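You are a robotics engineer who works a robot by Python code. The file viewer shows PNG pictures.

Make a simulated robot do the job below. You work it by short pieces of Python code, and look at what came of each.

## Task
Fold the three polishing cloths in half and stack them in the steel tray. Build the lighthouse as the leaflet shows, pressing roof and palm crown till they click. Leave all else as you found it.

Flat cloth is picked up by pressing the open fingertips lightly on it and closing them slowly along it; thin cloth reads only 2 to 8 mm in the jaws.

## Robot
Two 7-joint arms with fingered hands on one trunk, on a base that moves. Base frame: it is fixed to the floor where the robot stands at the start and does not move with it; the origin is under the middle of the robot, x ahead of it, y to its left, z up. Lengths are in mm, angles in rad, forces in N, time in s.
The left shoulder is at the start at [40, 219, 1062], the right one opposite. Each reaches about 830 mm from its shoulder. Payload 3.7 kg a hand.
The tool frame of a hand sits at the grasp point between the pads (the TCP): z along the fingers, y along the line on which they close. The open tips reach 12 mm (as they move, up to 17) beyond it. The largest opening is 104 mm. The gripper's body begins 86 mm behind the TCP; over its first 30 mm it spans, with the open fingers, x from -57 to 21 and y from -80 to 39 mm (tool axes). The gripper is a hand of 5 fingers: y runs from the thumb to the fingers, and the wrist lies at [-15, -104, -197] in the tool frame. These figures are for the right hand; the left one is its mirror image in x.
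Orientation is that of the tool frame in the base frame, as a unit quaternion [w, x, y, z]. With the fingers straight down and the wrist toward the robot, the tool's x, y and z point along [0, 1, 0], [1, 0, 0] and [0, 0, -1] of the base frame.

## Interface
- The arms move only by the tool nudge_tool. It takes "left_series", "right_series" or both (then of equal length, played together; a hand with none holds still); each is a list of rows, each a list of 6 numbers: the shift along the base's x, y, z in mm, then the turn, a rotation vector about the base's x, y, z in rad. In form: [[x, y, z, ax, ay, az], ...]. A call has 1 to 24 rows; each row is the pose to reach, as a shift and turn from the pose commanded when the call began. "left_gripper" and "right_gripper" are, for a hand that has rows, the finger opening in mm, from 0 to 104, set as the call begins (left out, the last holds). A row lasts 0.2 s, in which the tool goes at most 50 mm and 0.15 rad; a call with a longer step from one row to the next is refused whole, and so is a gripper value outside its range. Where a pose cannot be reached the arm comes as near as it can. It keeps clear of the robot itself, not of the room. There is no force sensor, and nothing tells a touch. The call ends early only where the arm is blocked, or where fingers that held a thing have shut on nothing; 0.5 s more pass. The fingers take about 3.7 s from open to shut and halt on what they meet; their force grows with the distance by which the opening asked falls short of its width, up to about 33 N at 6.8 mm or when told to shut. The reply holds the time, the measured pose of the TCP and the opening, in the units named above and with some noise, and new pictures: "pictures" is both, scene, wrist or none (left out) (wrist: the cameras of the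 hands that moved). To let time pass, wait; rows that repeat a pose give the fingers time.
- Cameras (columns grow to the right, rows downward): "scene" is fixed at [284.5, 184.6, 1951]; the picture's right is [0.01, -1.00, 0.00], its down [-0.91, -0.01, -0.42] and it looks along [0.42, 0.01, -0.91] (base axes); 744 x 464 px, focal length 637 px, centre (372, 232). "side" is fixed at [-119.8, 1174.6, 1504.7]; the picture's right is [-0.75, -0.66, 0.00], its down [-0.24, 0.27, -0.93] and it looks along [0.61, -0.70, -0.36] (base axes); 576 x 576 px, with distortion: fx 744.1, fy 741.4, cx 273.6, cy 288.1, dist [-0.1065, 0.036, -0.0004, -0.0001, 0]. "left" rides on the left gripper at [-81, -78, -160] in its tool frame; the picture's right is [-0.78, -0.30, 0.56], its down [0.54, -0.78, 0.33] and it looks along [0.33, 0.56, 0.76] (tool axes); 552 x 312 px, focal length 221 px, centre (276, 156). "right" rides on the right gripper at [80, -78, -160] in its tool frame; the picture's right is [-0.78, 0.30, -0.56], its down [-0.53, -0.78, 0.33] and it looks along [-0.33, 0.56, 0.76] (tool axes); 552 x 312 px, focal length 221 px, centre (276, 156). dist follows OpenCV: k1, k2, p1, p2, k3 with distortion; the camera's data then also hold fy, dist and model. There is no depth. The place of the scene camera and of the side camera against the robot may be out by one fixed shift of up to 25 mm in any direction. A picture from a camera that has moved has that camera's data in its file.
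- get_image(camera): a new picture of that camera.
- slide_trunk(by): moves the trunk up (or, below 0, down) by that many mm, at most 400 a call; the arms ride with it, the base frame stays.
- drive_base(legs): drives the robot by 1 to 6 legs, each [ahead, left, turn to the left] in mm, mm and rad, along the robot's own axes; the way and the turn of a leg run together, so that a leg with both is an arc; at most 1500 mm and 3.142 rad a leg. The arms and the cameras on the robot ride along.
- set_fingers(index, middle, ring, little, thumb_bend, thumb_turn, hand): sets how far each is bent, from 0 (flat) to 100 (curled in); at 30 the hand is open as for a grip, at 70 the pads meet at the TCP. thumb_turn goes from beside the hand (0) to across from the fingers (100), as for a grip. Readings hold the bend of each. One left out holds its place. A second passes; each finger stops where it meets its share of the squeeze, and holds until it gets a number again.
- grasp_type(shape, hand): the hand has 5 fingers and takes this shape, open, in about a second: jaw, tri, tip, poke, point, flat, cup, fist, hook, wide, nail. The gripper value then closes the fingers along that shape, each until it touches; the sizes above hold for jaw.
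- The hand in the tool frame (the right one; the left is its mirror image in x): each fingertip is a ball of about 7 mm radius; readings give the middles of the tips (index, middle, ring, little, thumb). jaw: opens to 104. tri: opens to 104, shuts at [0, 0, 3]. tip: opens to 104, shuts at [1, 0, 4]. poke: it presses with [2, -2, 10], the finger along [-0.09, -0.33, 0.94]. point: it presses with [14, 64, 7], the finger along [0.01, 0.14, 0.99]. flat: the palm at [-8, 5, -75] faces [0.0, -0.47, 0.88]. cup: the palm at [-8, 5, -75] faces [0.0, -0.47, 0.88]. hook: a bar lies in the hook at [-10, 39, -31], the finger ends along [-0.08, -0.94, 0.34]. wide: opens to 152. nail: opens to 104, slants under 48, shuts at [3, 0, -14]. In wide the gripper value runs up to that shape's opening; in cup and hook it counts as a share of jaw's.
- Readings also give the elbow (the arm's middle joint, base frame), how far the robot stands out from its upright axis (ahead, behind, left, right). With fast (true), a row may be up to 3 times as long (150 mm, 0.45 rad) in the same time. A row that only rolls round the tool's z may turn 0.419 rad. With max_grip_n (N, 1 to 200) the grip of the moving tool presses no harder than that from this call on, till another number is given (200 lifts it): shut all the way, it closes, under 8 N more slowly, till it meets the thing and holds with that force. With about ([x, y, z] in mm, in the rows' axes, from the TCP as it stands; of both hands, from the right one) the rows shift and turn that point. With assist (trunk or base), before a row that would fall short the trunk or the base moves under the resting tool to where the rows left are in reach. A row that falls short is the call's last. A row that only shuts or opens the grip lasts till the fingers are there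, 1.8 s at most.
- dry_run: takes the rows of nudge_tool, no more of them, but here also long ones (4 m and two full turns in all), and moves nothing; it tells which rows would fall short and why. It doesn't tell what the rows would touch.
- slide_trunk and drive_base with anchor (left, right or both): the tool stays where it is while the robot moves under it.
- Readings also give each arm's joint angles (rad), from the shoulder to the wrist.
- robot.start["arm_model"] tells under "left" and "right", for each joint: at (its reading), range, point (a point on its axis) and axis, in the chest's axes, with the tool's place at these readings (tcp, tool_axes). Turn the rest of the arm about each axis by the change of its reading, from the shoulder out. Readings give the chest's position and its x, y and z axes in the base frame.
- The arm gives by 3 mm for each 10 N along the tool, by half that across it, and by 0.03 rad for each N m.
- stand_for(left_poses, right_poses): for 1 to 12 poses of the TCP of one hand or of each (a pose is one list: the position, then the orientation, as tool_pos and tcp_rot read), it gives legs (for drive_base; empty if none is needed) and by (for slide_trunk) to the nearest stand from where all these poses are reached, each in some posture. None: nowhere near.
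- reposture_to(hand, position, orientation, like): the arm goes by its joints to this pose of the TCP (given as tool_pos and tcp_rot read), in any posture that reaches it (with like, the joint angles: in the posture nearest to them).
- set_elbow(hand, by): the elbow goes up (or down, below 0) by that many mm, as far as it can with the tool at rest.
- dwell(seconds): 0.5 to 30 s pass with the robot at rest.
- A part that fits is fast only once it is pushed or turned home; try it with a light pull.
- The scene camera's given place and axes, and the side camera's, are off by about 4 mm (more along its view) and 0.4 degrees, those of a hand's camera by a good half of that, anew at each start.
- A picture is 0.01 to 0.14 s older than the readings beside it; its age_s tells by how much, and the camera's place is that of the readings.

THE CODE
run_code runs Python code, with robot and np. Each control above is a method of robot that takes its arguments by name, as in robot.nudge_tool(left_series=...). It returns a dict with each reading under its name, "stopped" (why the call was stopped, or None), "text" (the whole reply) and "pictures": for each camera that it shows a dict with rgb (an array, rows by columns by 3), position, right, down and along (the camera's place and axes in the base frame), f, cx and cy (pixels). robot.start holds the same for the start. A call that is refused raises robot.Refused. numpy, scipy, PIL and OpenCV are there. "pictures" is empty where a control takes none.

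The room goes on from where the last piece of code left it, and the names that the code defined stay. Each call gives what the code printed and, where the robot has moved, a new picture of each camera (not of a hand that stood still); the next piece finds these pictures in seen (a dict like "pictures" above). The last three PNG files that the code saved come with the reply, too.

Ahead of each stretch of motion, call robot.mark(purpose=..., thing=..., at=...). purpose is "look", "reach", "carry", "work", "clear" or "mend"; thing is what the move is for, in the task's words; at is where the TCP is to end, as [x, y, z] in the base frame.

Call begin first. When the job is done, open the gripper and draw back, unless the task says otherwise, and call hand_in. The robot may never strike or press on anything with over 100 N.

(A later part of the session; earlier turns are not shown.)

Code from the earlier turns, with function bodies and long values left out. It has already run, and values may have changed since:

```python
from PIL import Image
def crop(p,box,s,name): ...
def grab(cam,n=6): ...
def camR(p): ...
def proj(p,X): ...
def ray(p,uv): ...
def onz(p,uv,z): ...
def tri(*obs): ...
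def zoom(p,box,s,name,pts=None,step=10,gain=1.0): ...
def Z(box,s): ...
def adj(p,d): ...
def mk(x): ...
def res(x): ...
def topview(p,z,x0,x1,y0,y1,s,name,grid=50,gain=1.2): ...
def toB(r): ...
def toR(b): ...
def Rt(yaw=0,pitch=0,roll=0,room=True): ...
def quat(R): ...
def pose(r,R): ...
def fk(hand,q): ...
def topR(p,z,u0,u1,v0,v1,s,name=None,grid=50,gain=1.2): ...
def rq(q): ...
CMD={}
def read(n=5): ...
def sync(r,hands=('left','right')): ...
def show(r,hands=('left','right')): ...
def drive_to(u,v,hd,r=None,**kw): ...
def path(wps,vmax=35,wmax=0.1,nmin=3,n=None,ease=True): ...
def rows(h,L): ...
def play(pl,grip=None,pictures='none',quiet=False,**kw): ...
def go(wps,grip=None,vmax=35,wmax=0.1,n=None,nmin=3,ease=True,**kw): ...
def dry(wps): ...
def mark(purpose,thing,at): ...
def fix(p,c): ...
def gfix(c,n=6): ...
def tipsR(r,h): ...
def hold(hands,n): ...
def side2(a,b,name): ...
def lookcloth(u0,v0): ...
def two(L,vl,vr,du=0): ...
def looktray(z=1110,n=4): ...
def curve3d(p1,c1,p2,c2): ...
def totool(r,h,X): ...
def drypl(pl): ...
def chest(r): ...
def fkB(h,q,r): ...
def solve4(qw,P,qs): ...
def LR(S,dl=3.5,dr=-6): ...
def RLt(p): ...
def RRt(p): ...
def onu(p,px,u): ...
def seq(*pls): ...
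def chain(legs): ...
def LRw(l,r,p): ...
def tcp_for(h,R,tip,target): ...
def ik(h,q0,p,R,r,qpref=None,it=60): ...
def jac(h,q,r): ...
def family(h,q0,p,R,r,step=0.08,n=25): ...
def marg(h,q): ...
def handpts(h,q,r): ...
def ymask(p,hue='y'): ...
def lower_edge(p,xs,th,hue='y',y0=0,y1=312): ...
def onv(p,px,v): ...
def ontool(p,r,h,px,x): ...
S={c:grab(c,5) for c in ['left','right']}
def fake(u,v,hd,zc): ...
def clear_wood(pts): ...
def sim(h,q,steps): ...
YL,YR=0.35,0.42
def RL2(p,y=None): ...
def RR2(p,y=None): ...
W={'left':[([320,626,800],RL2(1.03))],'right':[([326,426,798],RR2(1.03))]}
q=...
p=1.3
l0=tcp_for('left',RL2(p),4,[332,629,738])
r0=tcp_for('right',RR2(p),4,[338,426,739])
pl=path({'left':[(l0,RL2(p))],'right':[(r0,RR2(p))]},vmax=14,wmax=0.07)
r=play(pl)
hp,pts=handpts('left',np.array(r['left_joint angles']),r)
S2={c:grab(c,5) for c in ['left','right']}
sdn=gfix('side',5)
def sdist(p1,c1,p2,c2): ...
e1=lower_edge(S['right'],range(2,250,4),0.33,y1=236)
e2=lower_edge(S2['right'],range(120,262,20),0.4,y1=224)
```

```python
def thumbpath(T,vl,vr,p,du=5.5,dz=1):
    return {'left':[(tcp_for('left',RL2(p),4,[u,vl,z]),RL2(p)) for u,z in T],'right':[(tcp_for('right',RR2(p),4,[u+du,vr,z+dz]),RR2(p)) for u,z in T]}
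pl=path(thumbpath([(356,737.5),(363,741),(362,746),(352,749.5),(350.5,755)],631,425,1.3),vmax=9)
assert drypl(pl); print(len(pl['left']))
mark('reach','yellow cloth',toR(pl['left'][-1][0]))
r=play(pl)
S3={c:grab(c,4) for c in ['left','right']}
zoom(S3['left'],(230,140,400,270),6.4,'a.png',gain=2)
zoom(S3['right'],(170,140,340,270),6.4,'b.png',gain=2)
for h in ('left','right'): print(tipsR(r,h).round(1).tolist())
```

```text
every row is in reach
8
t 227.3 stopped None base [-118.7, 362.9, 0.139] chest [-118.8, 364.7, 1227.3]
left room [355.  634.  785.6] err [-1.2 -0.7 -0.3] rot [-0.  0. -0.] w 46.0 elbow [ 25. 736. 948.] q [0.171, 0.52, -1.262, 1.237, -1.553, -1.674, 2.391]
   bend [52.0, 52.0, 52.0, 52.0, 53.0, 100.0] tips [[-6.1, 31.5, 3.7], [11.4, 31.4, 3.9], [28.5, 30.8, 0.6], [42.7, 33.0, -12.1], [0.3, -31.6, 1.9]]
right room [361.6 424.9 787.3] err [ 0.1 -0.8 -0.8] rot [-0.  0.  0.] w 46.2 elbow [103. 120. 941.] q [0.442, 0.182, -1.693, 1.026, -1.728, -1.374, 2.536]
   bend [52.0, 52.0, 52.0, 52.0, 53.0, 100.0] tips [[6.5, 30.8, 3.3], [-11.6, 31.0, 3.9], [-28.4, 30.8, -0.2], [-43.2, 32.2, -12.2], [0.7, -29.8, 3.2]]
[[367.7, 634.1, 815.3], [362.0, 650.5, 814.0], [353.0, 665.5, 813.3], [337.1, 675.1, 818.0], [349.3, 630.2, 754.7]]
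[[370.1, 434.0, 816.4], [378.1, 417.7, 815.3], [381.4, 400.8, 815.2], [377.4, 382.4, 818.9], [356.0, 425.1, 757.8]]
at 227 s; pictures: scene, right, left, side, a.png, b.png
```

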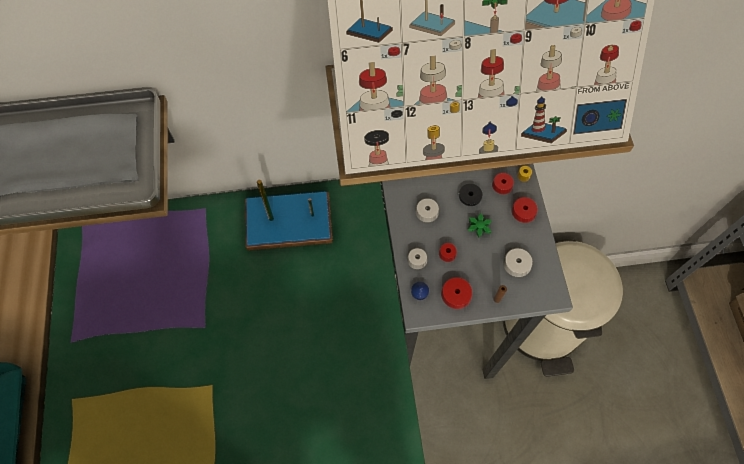

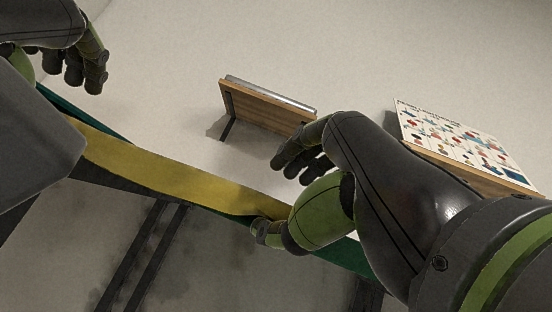

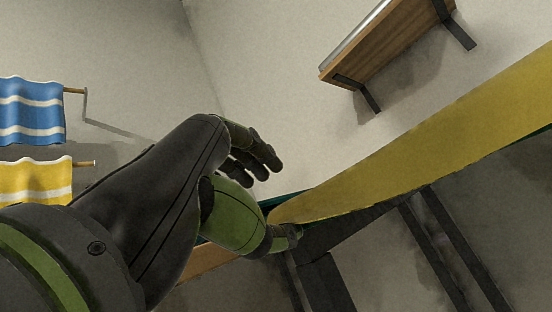

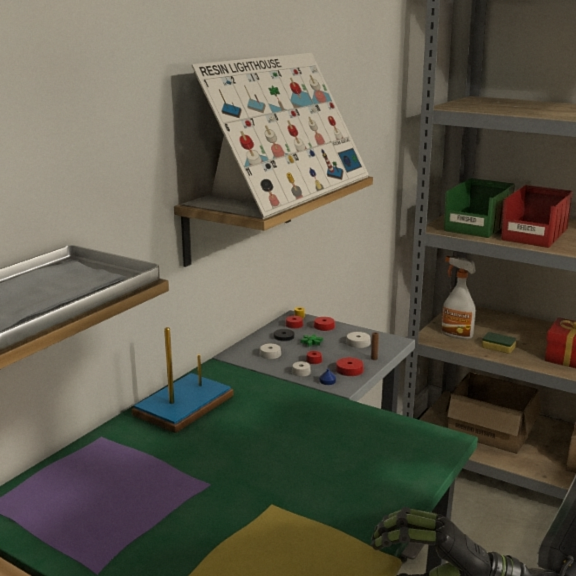

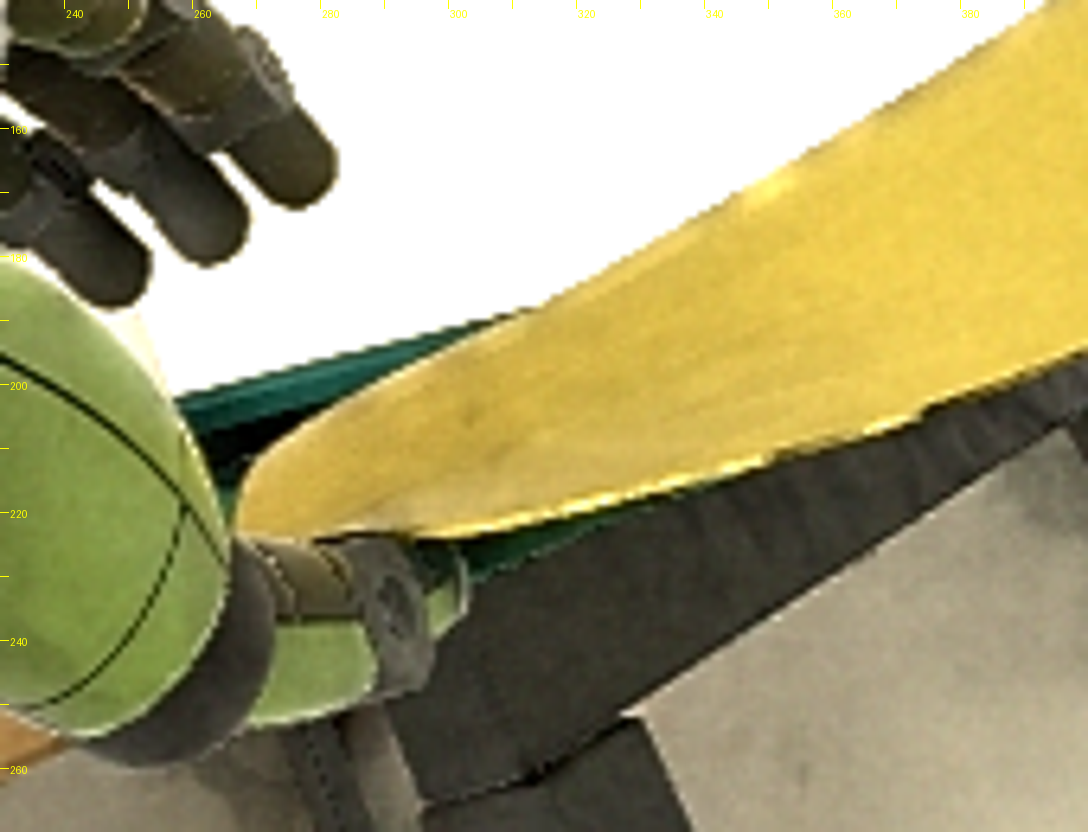

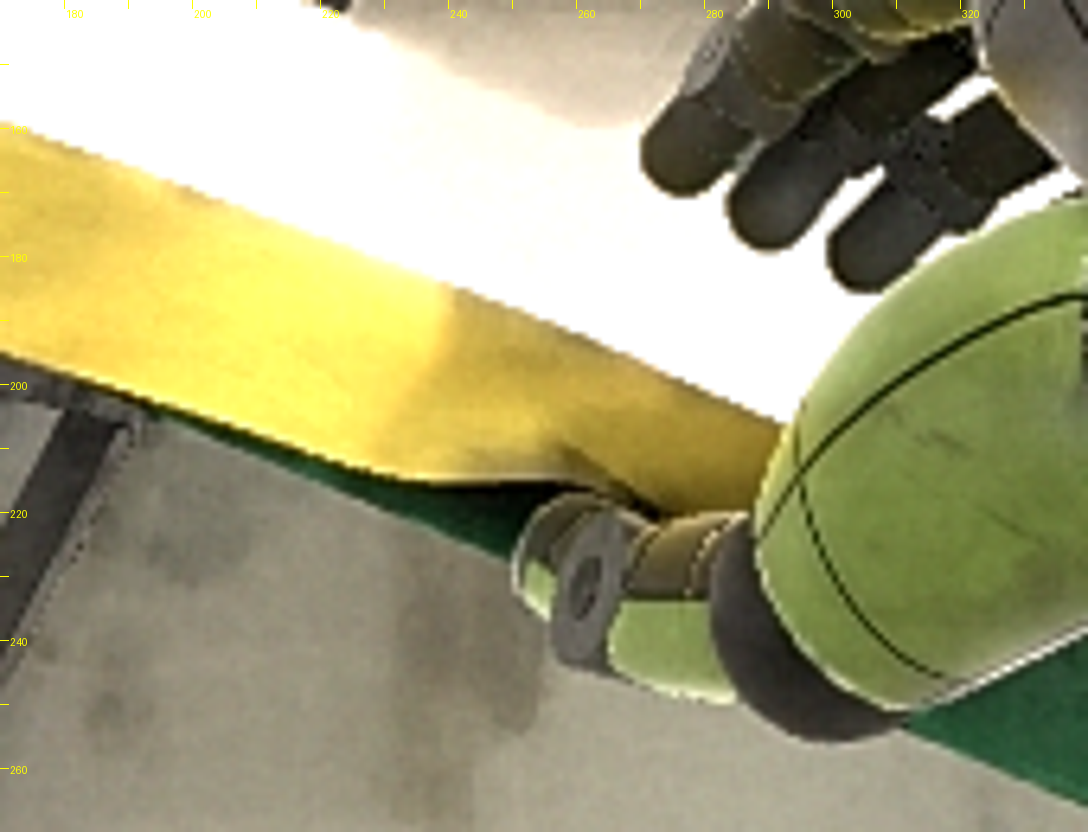

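```python
l=toR(CMD['left'][0]); rr=toR(CMD['right'][0])
pl=path({'left':[(l+[-4.5,-1.6,0.5],RL2(1.3))],'right':[(rr+[-4.5,-2,0.5],RR2(1.3))]},n=8,ease=False)
pl={h:pl[h]+[pl[h][-1]]*2 for h in pl}
mark('reach','yellow cloth',l+[-4.5,-1.6,0.5])
r=play(pl,grip=0,max_grip_n=20)
S3={c:grab(c,4) for c in ['left','right']}
zoom(S3['left'],(230,140,400,270),6.4,'a.png',gain=2)
zoom(S3['right'],(170,140,340,270),6.4,'b.png',gain=2)
sdn=gfix('side',5); zoom(sdn,(330,480,480,576),7,'c.png',gain=1.8)
for h in ('left','right'): print(tipsR(r,h).round(1).tolist())
```

```text
t 231.9 stopped None base [-118.6, 363.0, 0.139] chest [-117.7, 366.4, 1227.2]
left room [350.7 632.6 786.2] err [-1.  -0.6 -0.2] rot [-0. -0. -0.] w 0.0 elbow [ 23. 738. 948.] q [0.161, 0.524, -1.264, 1.253, -1.56, -1.684, 2.381]
   bend [71.0, 72.0, 72.0, 72.0, 64.0, 100.0] tips [[-6.1, -2.1, 3.2], [11.2, -2.1, 3.1], [27.7, 0.0, 0.8], [43.9, 1.9, -11.9], [0.7, -14.1, 2.8]]
right room [359.4 425.3 786.8] err [ 2.4  1.6 -1.8] rot [-0.   -0.01  0.01] w 0.0 elbow [102. 119. 941.] q [0.438, 0.182, -1.696, 1.025, -1.737, -1.382, 2.539]
   bend [73.0, 71.0, 71.0, 72.0, 59.0, 100.0] tips [[5.1, -6.2, 1.0], [-13.0, 0.4, 4.5], [-28.3, 0.2, 1.0], [-41.3, 1.8, -11.8], [-0.8, -27.7, 4.1]]
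[[355.2, 627.5, 783.7], [349.2, 643.7, 782.7], [342.0, 658.8, 784.3], [325.4, 670.4, 788.5], [349.7, 632.0, 771.8]]
[[356.6, 430.0, 780.9], [368.8, 415.4, 785.2], [372.1, 400.0, 785.1], [366.7, 383.0, 789.2], [356.1, 424.7, 759.0]]
at 232 s; pictures: scene, right, left, side, a.png, b.png, c.png
```

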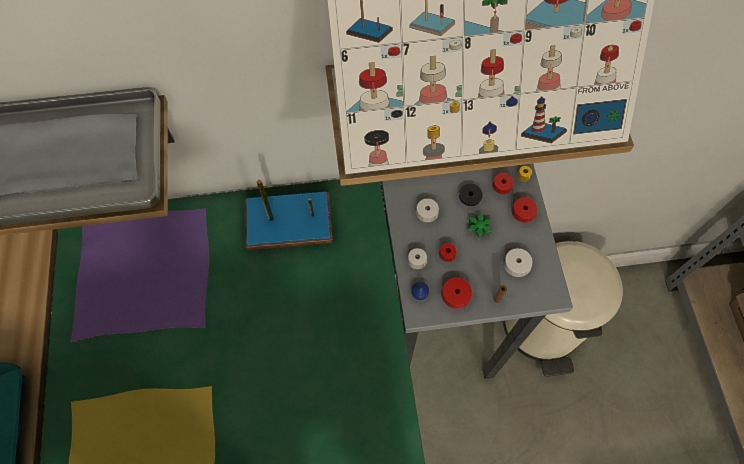

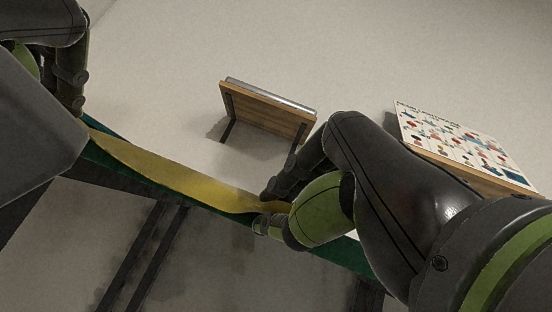

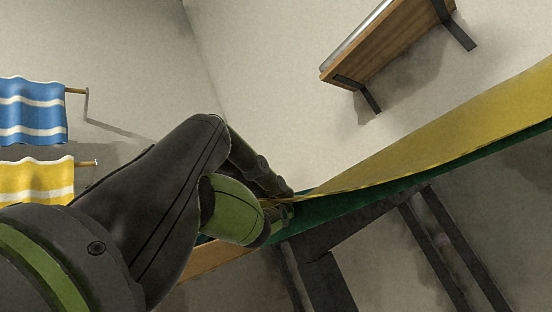

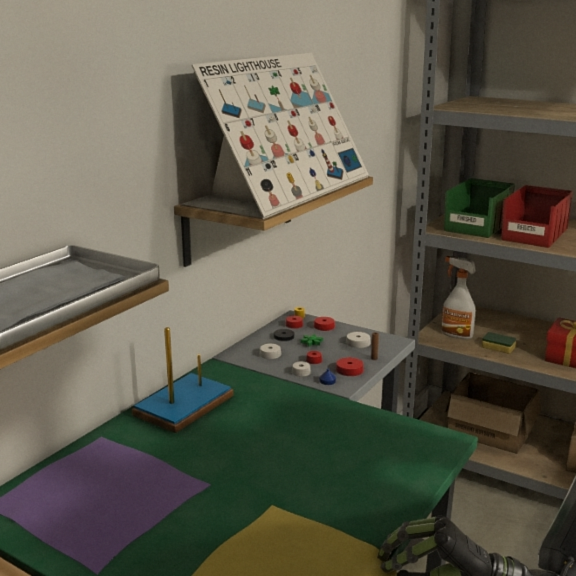

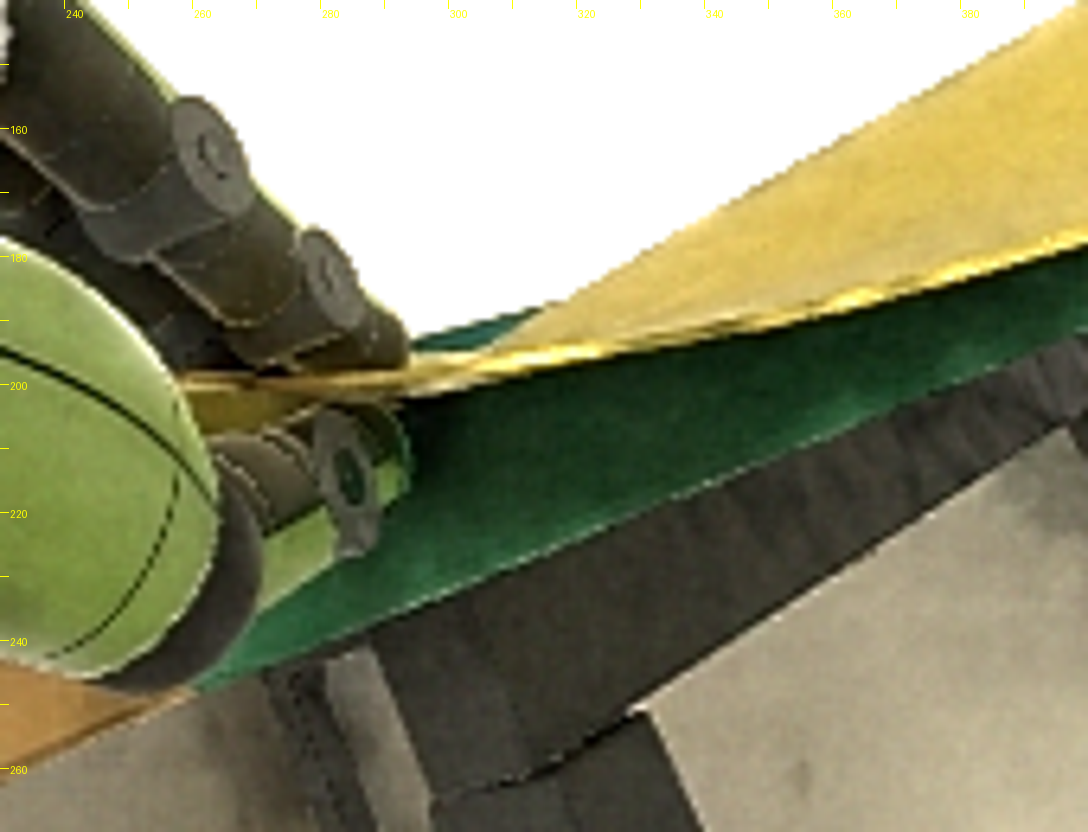

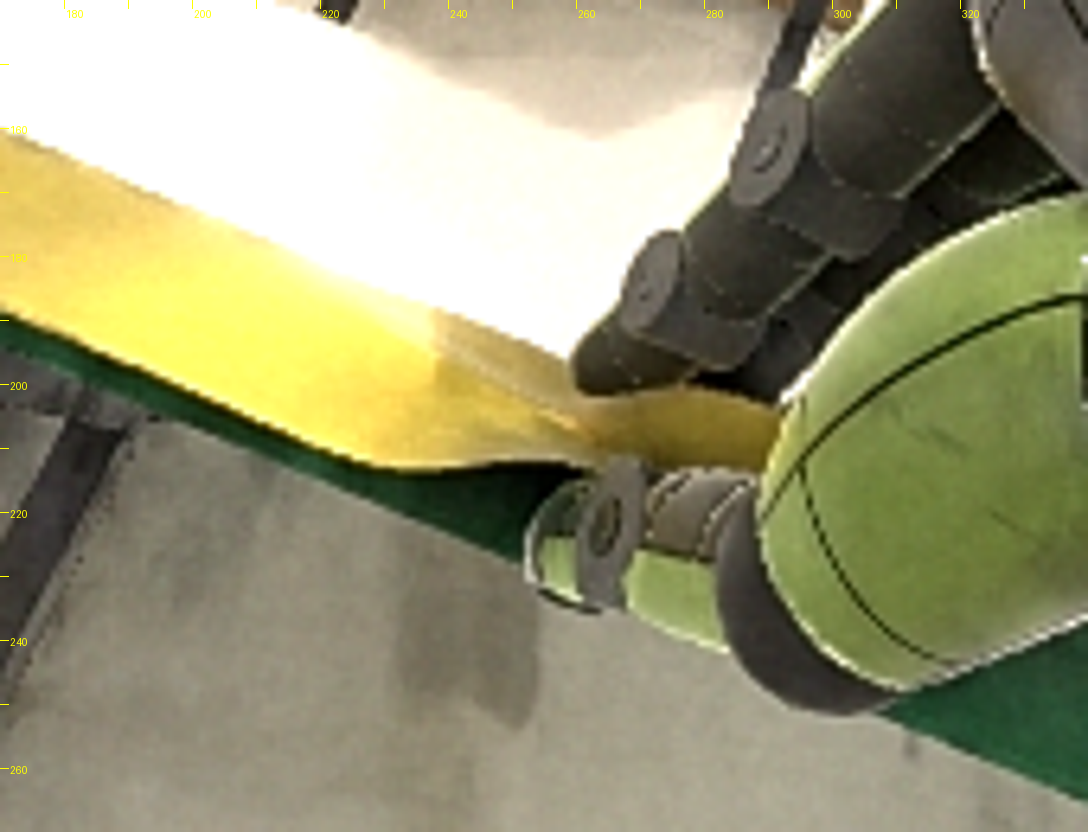

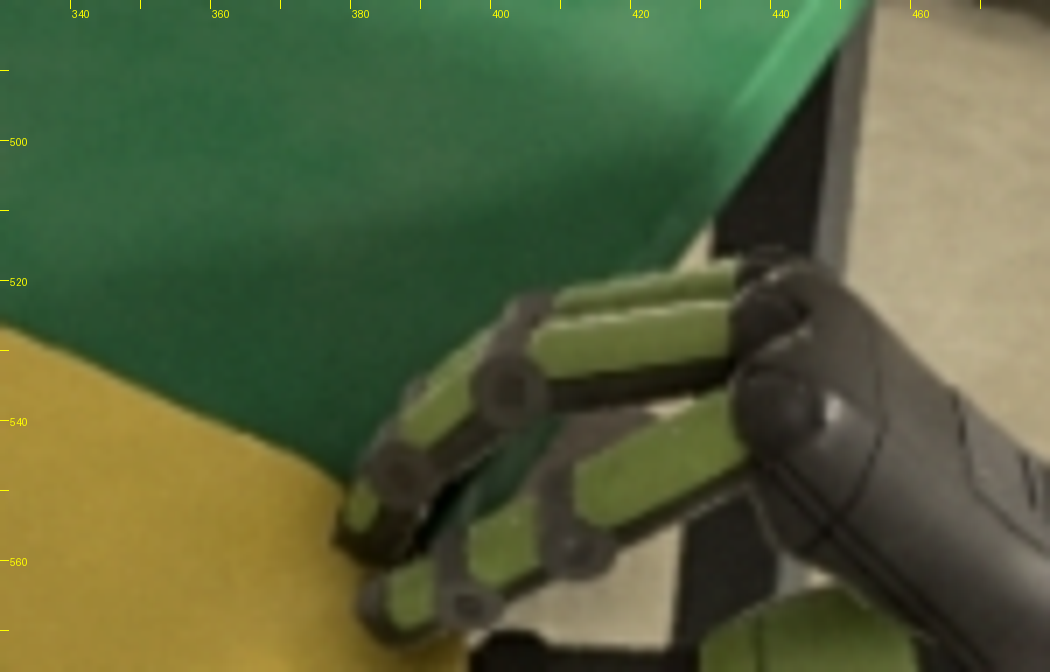

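```python
l=toR(CMD['left'][0]); rr=toR(CMD['right'][0])
pl=path({'left':[(l+[-4.5,0,2],RL2(1.3))],'right':[(rr+[-4.5,0,1.5],RR2(1.3))]},n=3)
pl={h:pl[h]+[pl[h][-1]]*2 for h in pl}
r=play(pl)
S3={c:grab(c,4) for c in ['left','right']}
zoom(S3['left'],(230,140,400,270),6.4,'a.png',gain=2)
zoom(S3['right'],(170,140,340,270),6.4,'b.png',gain=2)
for h in ('left','right'): print(tipsR(r,h).round(1).tolist())
```

```text
t 234.1 stopped None base [-118.6, 363.0, 0.139] chest [-118.8, 364.6, 1227.1]
left room [347.  631.9 788.2] err [-0.2 -1.3 -0.2] rot [-0.  0. -0.] w 0.0 elbow [ 21. 739. 949.] q [0.155, 0.531, -1.264, 1.267, -1.562, -1.686, 2.375]
   bend [71.0, 72.0, 72.0, 72.0, 64.0, 100.0] tips [[-6.1, -2.1, 3.2], [11.2, -2.1, 3.1], [27.7, 0.0, 0.8], [43.9, 1.9, -11.9], [0.7, -14.1, 2.8]]
right room [352.6 422.3 789.3] err [ 0.1 -1.4 -0.8] rot [-0.  0.  0.] w 0.0 elbow [100. 113. 941.] q [0.431, 0.201, -1.696, 1.066, -1.733, -1.381, 2.512]
   bend [72.0, 72.0, 71.0, 72.0, 63.0, 100.0] tips [[6.2, -3.8, 1.6], [-11.2, -0.3, 3.3], [-28.3, 0.2, 1.0], [-41.3, 1.8, -11.8], [0.4, -18.2, 2.8]]
[[351.5, 626.8, 785.7], [345.6, 643.0, 784.7], [338.3, 658.1, 786.3], [321.7, 669.6, 790.5], [346.1, 631.3, 773.8]]
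[[350.5, 428.4, 785.6], [360.0, 413.4, 787.5], [365.2, 397.0, 787.5], [359.7, 380.0, 791.7], [350.1, 422.8, 771.1]]
at 234 s; pictures: scene, right, left, side, a.png, b.png
```

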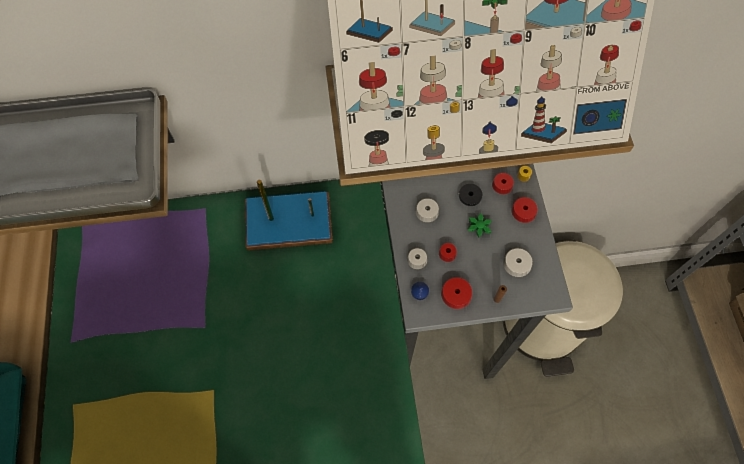

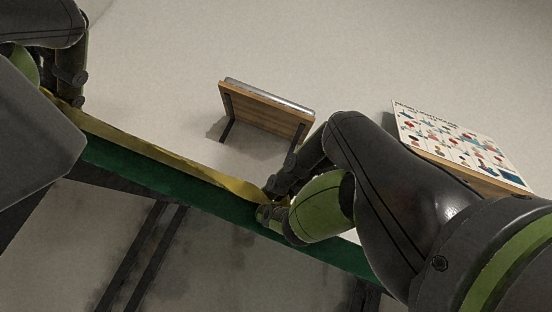

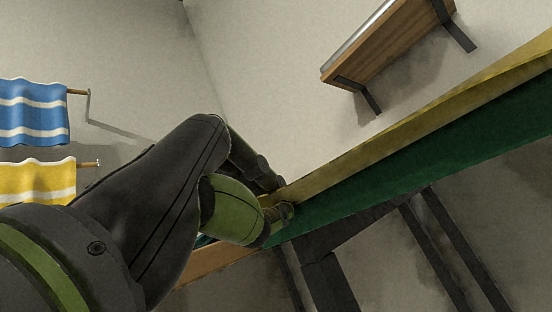

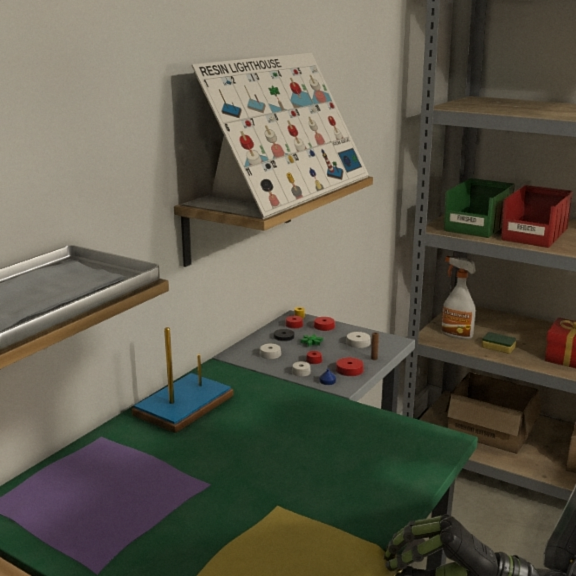

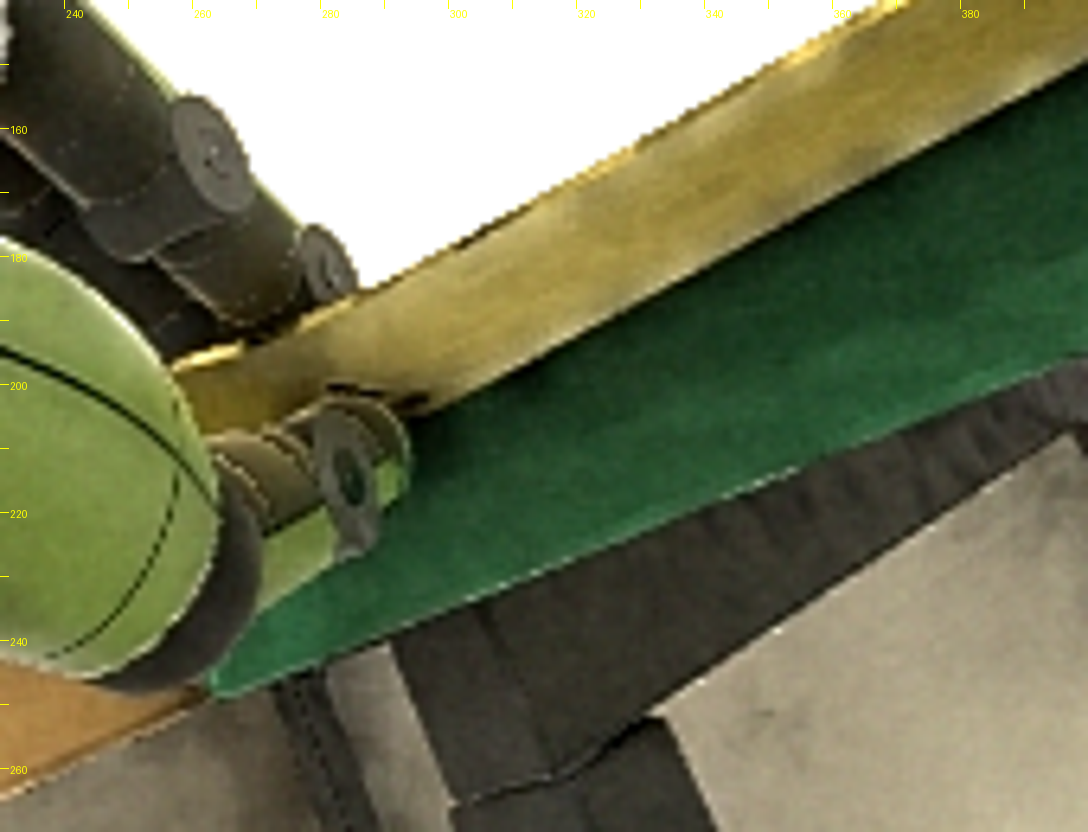

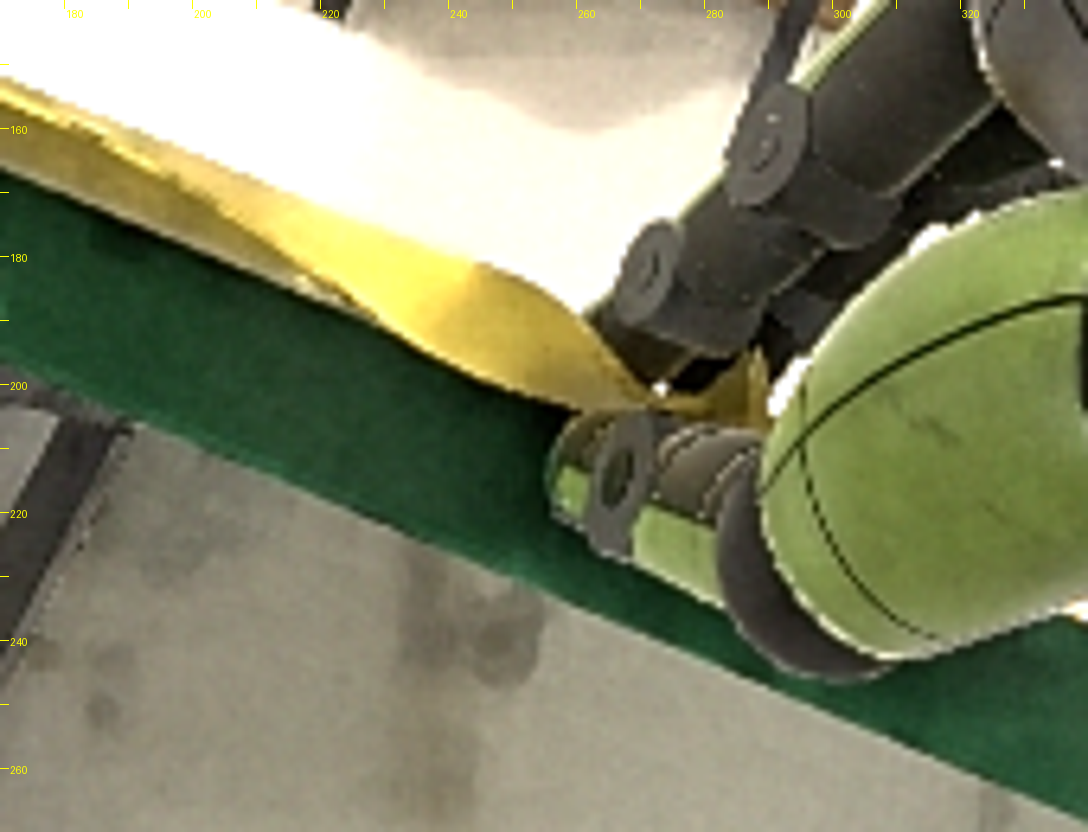

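```python
W={'left':[([352,631,806],RL2(1.22)),([392,630,862],RL2(0.95,0.3))],'right':[([358,424,807],RR2(1.22)),([398,425,863],RR2(0.95,0.38))]}
pl=path(W,vmax=20,wmax=0.08)
assert drypl(pl)
mark('carry','yellow cloth',[392,630,862])
r=play(pl)
S3={c:grab(c,4) for c in ['left','right']}
zoom(S3['left'],(200,100,452,312),4.4,'a.png',gain=1.8)
zoom(S3['right'],(130,100,382,312),4.4,'b.png',gain=1.8)
sdn=gfix('side',5); zoom(sdn,(250,440,450,576),6,'c.png',gain=1.8)
```

```text
every row is in reach
t 235.9 stopped None base [-118.7, 362.9, 0.139] chest [-118.4, 364.7, 1227.3]
left room [391.2 629.4 862.3] err [-0.8 -0.6  0.3] rot [ 0.   -0.   -0.01] w 0.0 elbow [  32.  812. 1003.] q [0.232, 0.808, -1.168, 1.88, -1.129, -1.381, 1.976]
   bend [71.0, 72.0, 72.0, 72.0, 64.0, 100.0] tips [[-6.1, -2.1, 3.2], [11.2, -2.1, 3.1], [27.7, 0.0, 0.8], [43.9, 1.9, -11.9], [0.7, -14.1, 2.8]]
right room [397.9 423.8 862.6] err [-0.1 -1.2 -0.4] rot [-0.  0.  0.] w 0.0 elbow [130.  52. 974.] q [0.557, 0.403, -1.522, 1.676, -1.155, -1.011, 1.916]
   bend [72.0, 72.0, 71.0, 72.0, 63.0, 100.0] tips [[6.2, -3.8, 1.6], [-10.9, -0.8, 2.6], [-28.3, 0.2, 1.0], [-41.3, 1.8, -11.8], [0.4, -18.2, 2.8]]
at 236 s; pictures: scene, right, left, side, a.png, b.png, c.png
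```

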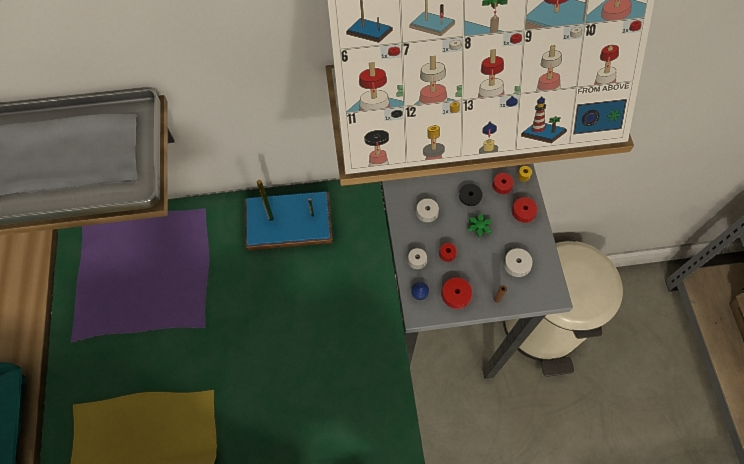

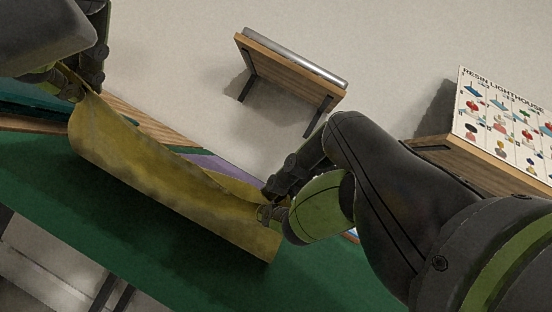

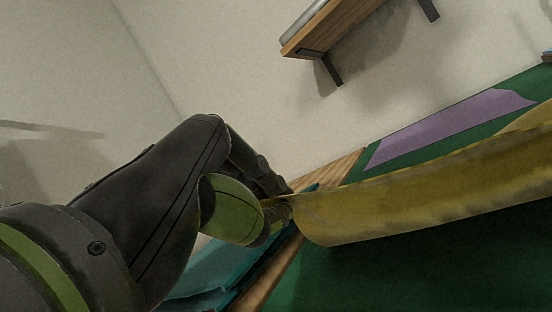

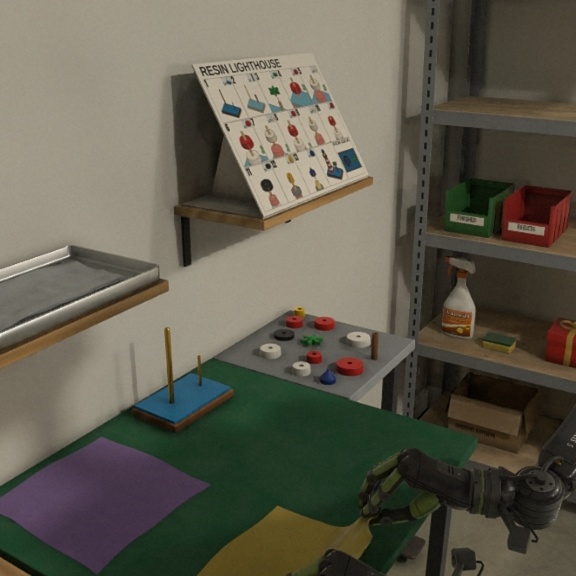

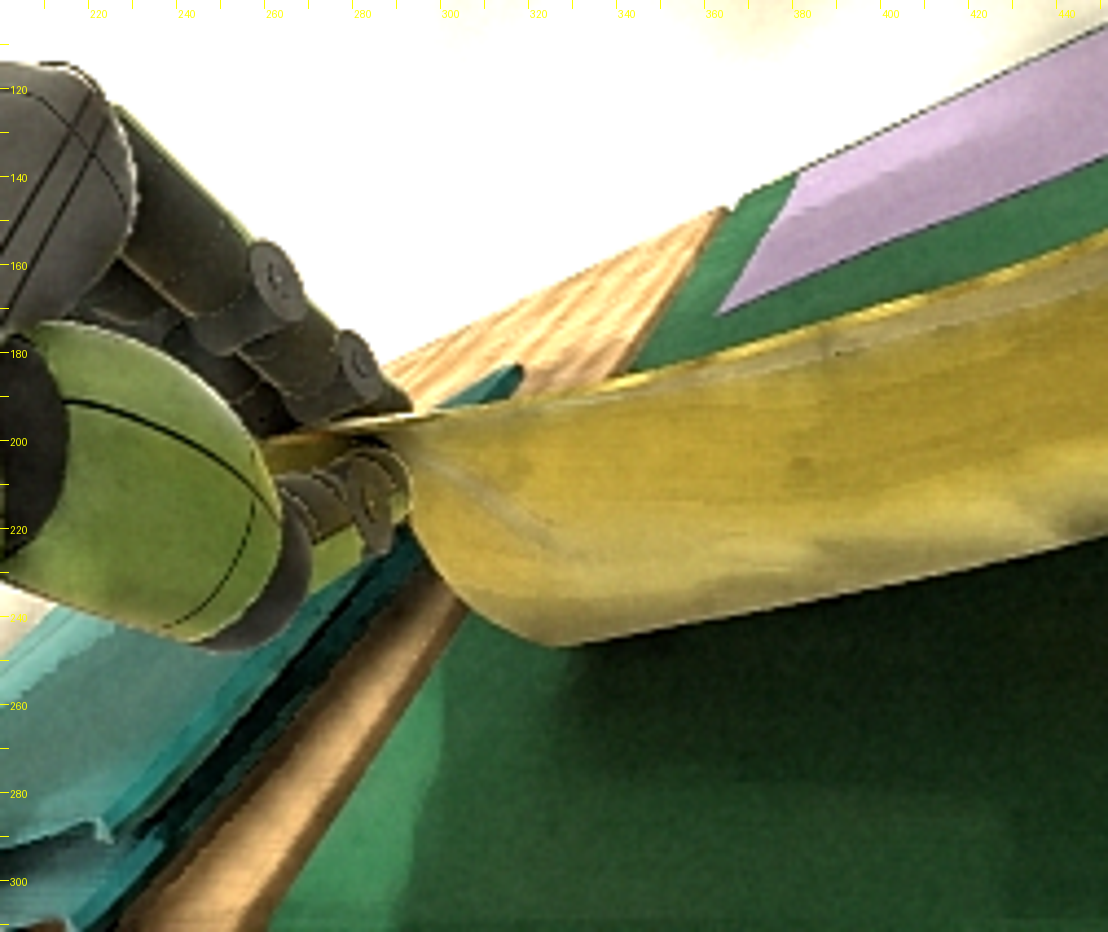

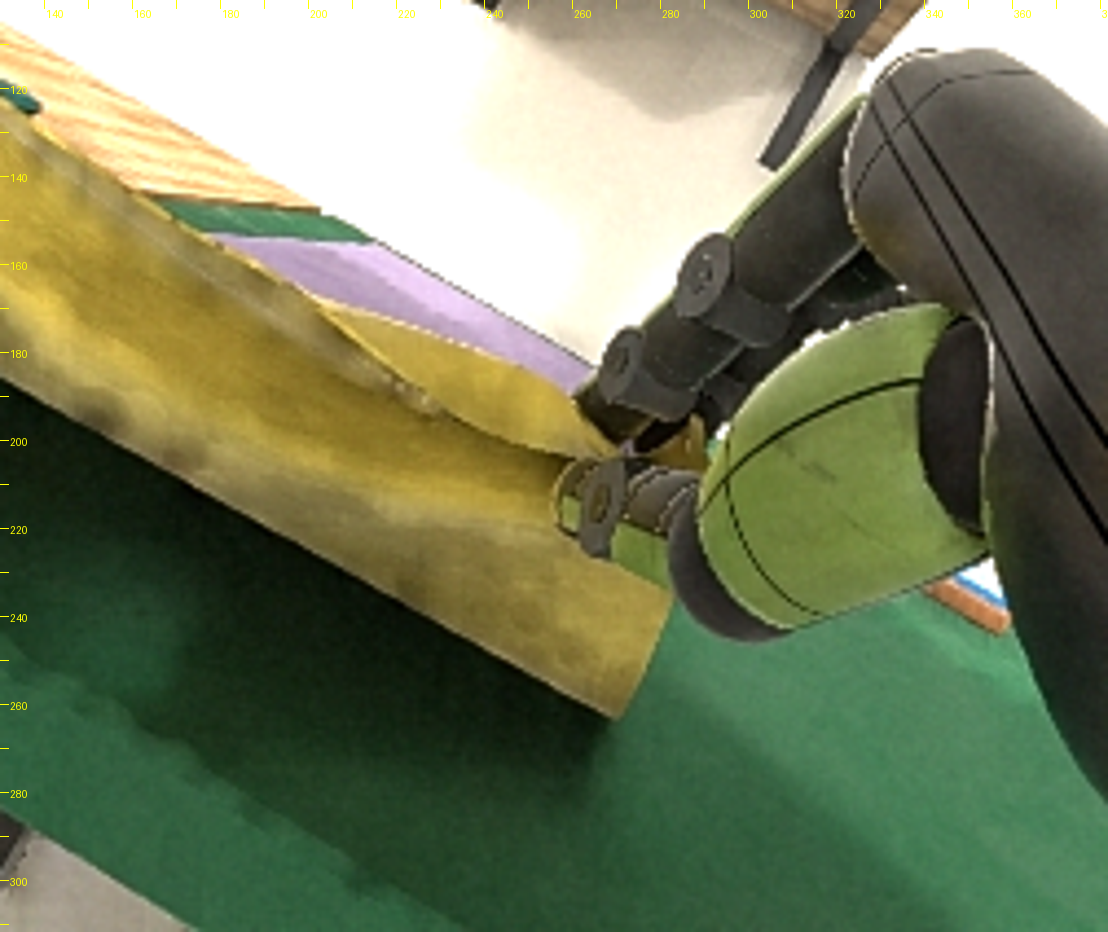

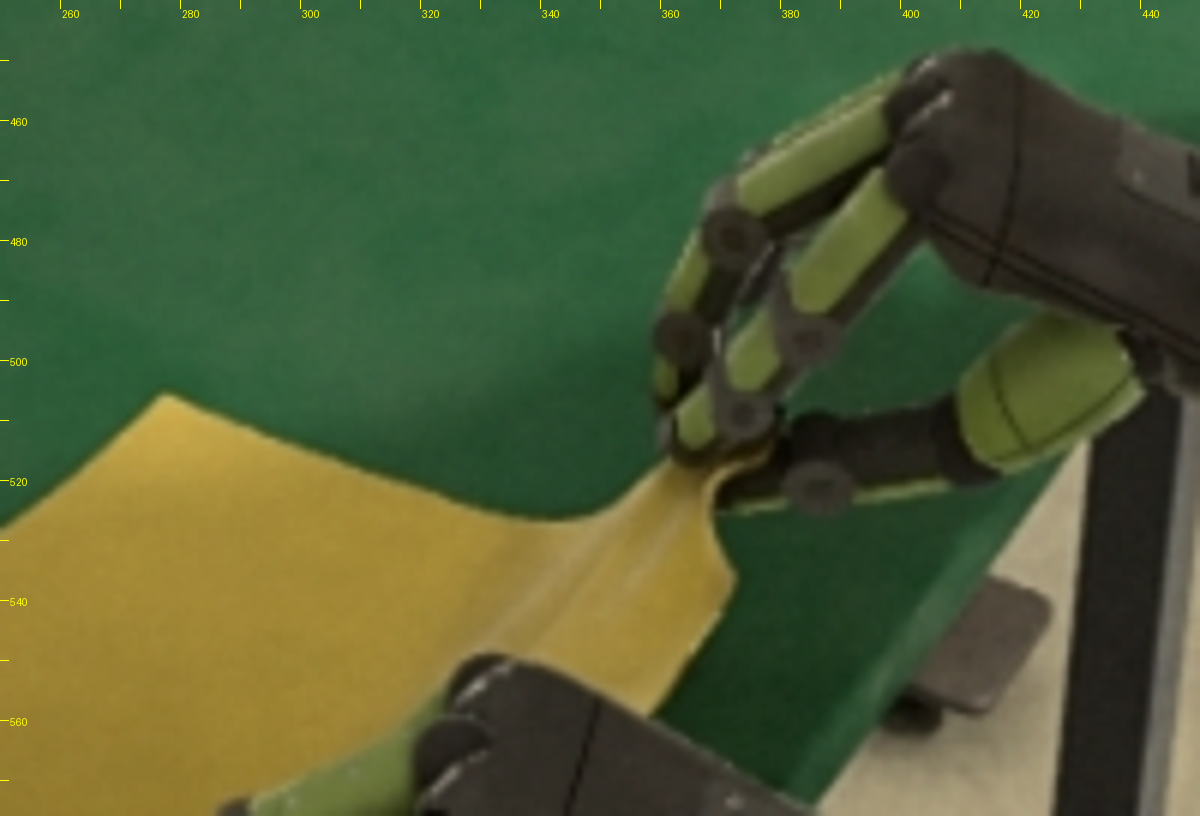

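```python
def lift_plan(pts,sep,vc0):
    W={'left':[],'right':[]}
    for u,vc,z,p,f in pts:
        W['left'].append(([u-3,vc+sep/2,z],Rt(-0.12+f*(YL+0.12),p,-0.08+0.02*f)))
        W['right'].append(([u+3,vc-sep/2,z],Rt(0.12+f*(YR-0.12),p,0.08-0.02*f)))
    return W
pl=path(lift_plan([(470,526,960,0.76,0.72),(505,497,1075,0.58,0.42),(530,420,1250,0.49,0.1),(540,375,1402,0.45,0)],204,527),vmax=36,wmax=0.08)
print(len(pl['left']))
assert drypl(pl)
mark('carry','yellow cloth',[728,652,1402])
r=play(pl)
assert not r['stopped']
sdn=gfix('side',3); Image.fromarray(np.clip(sdn['rgb']*1.4,0,255).astype(np.uint8)).resize((1152,1152)).save('c.png')
```

```text
22
every row is in reach
t 241.4 stopped None base [-118.6, 362.9, 0.139] chest [-115.7, 364.1, 1226.7]
left room [ 536.7  475.8 1401.4] err [-0.3 -1.2 -0.6] rot [-0.   -0.01  0.  ] w 0.0 elbow [ 262.  690. 1311.] q [1.806, 0.351, -0.817, 1.379, 0.826, -1.597, 0.684]
   bend [71.0, 72.0, 72.0, 72.0, 64.0, 100.0] tips [[-6.1, -2.1, 3.2], [11.2, -2.1, 3.1], [27.7, 0.0, 0.8], [43.9, 1.9, -11.9], [0.7, -14.1, 2.8]]
right room [ 542.7  271.5 1401.5] err [-0.3 -1.5 -0.5] rot [ 0.01 -0.01  0.  ] w 0.0 elbow [ 257.   52. 1319.] q [1.84, 0.386, -0.885, 1.356, 0.888, -1.539, 0.693]
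   bend [72.0, 72.0, 71.0, 72.0, 63.0, 100.0] tips [[6.2, -3.8, 1.6], [-10.9, -0.8, 2.6], [-28.3, 0.2, 1.0], [-41.3, 1.8, -11.8], [0.4, -18.2, 2.8]]
at 241 s; pictures: scene, right, left, side, c.png
```

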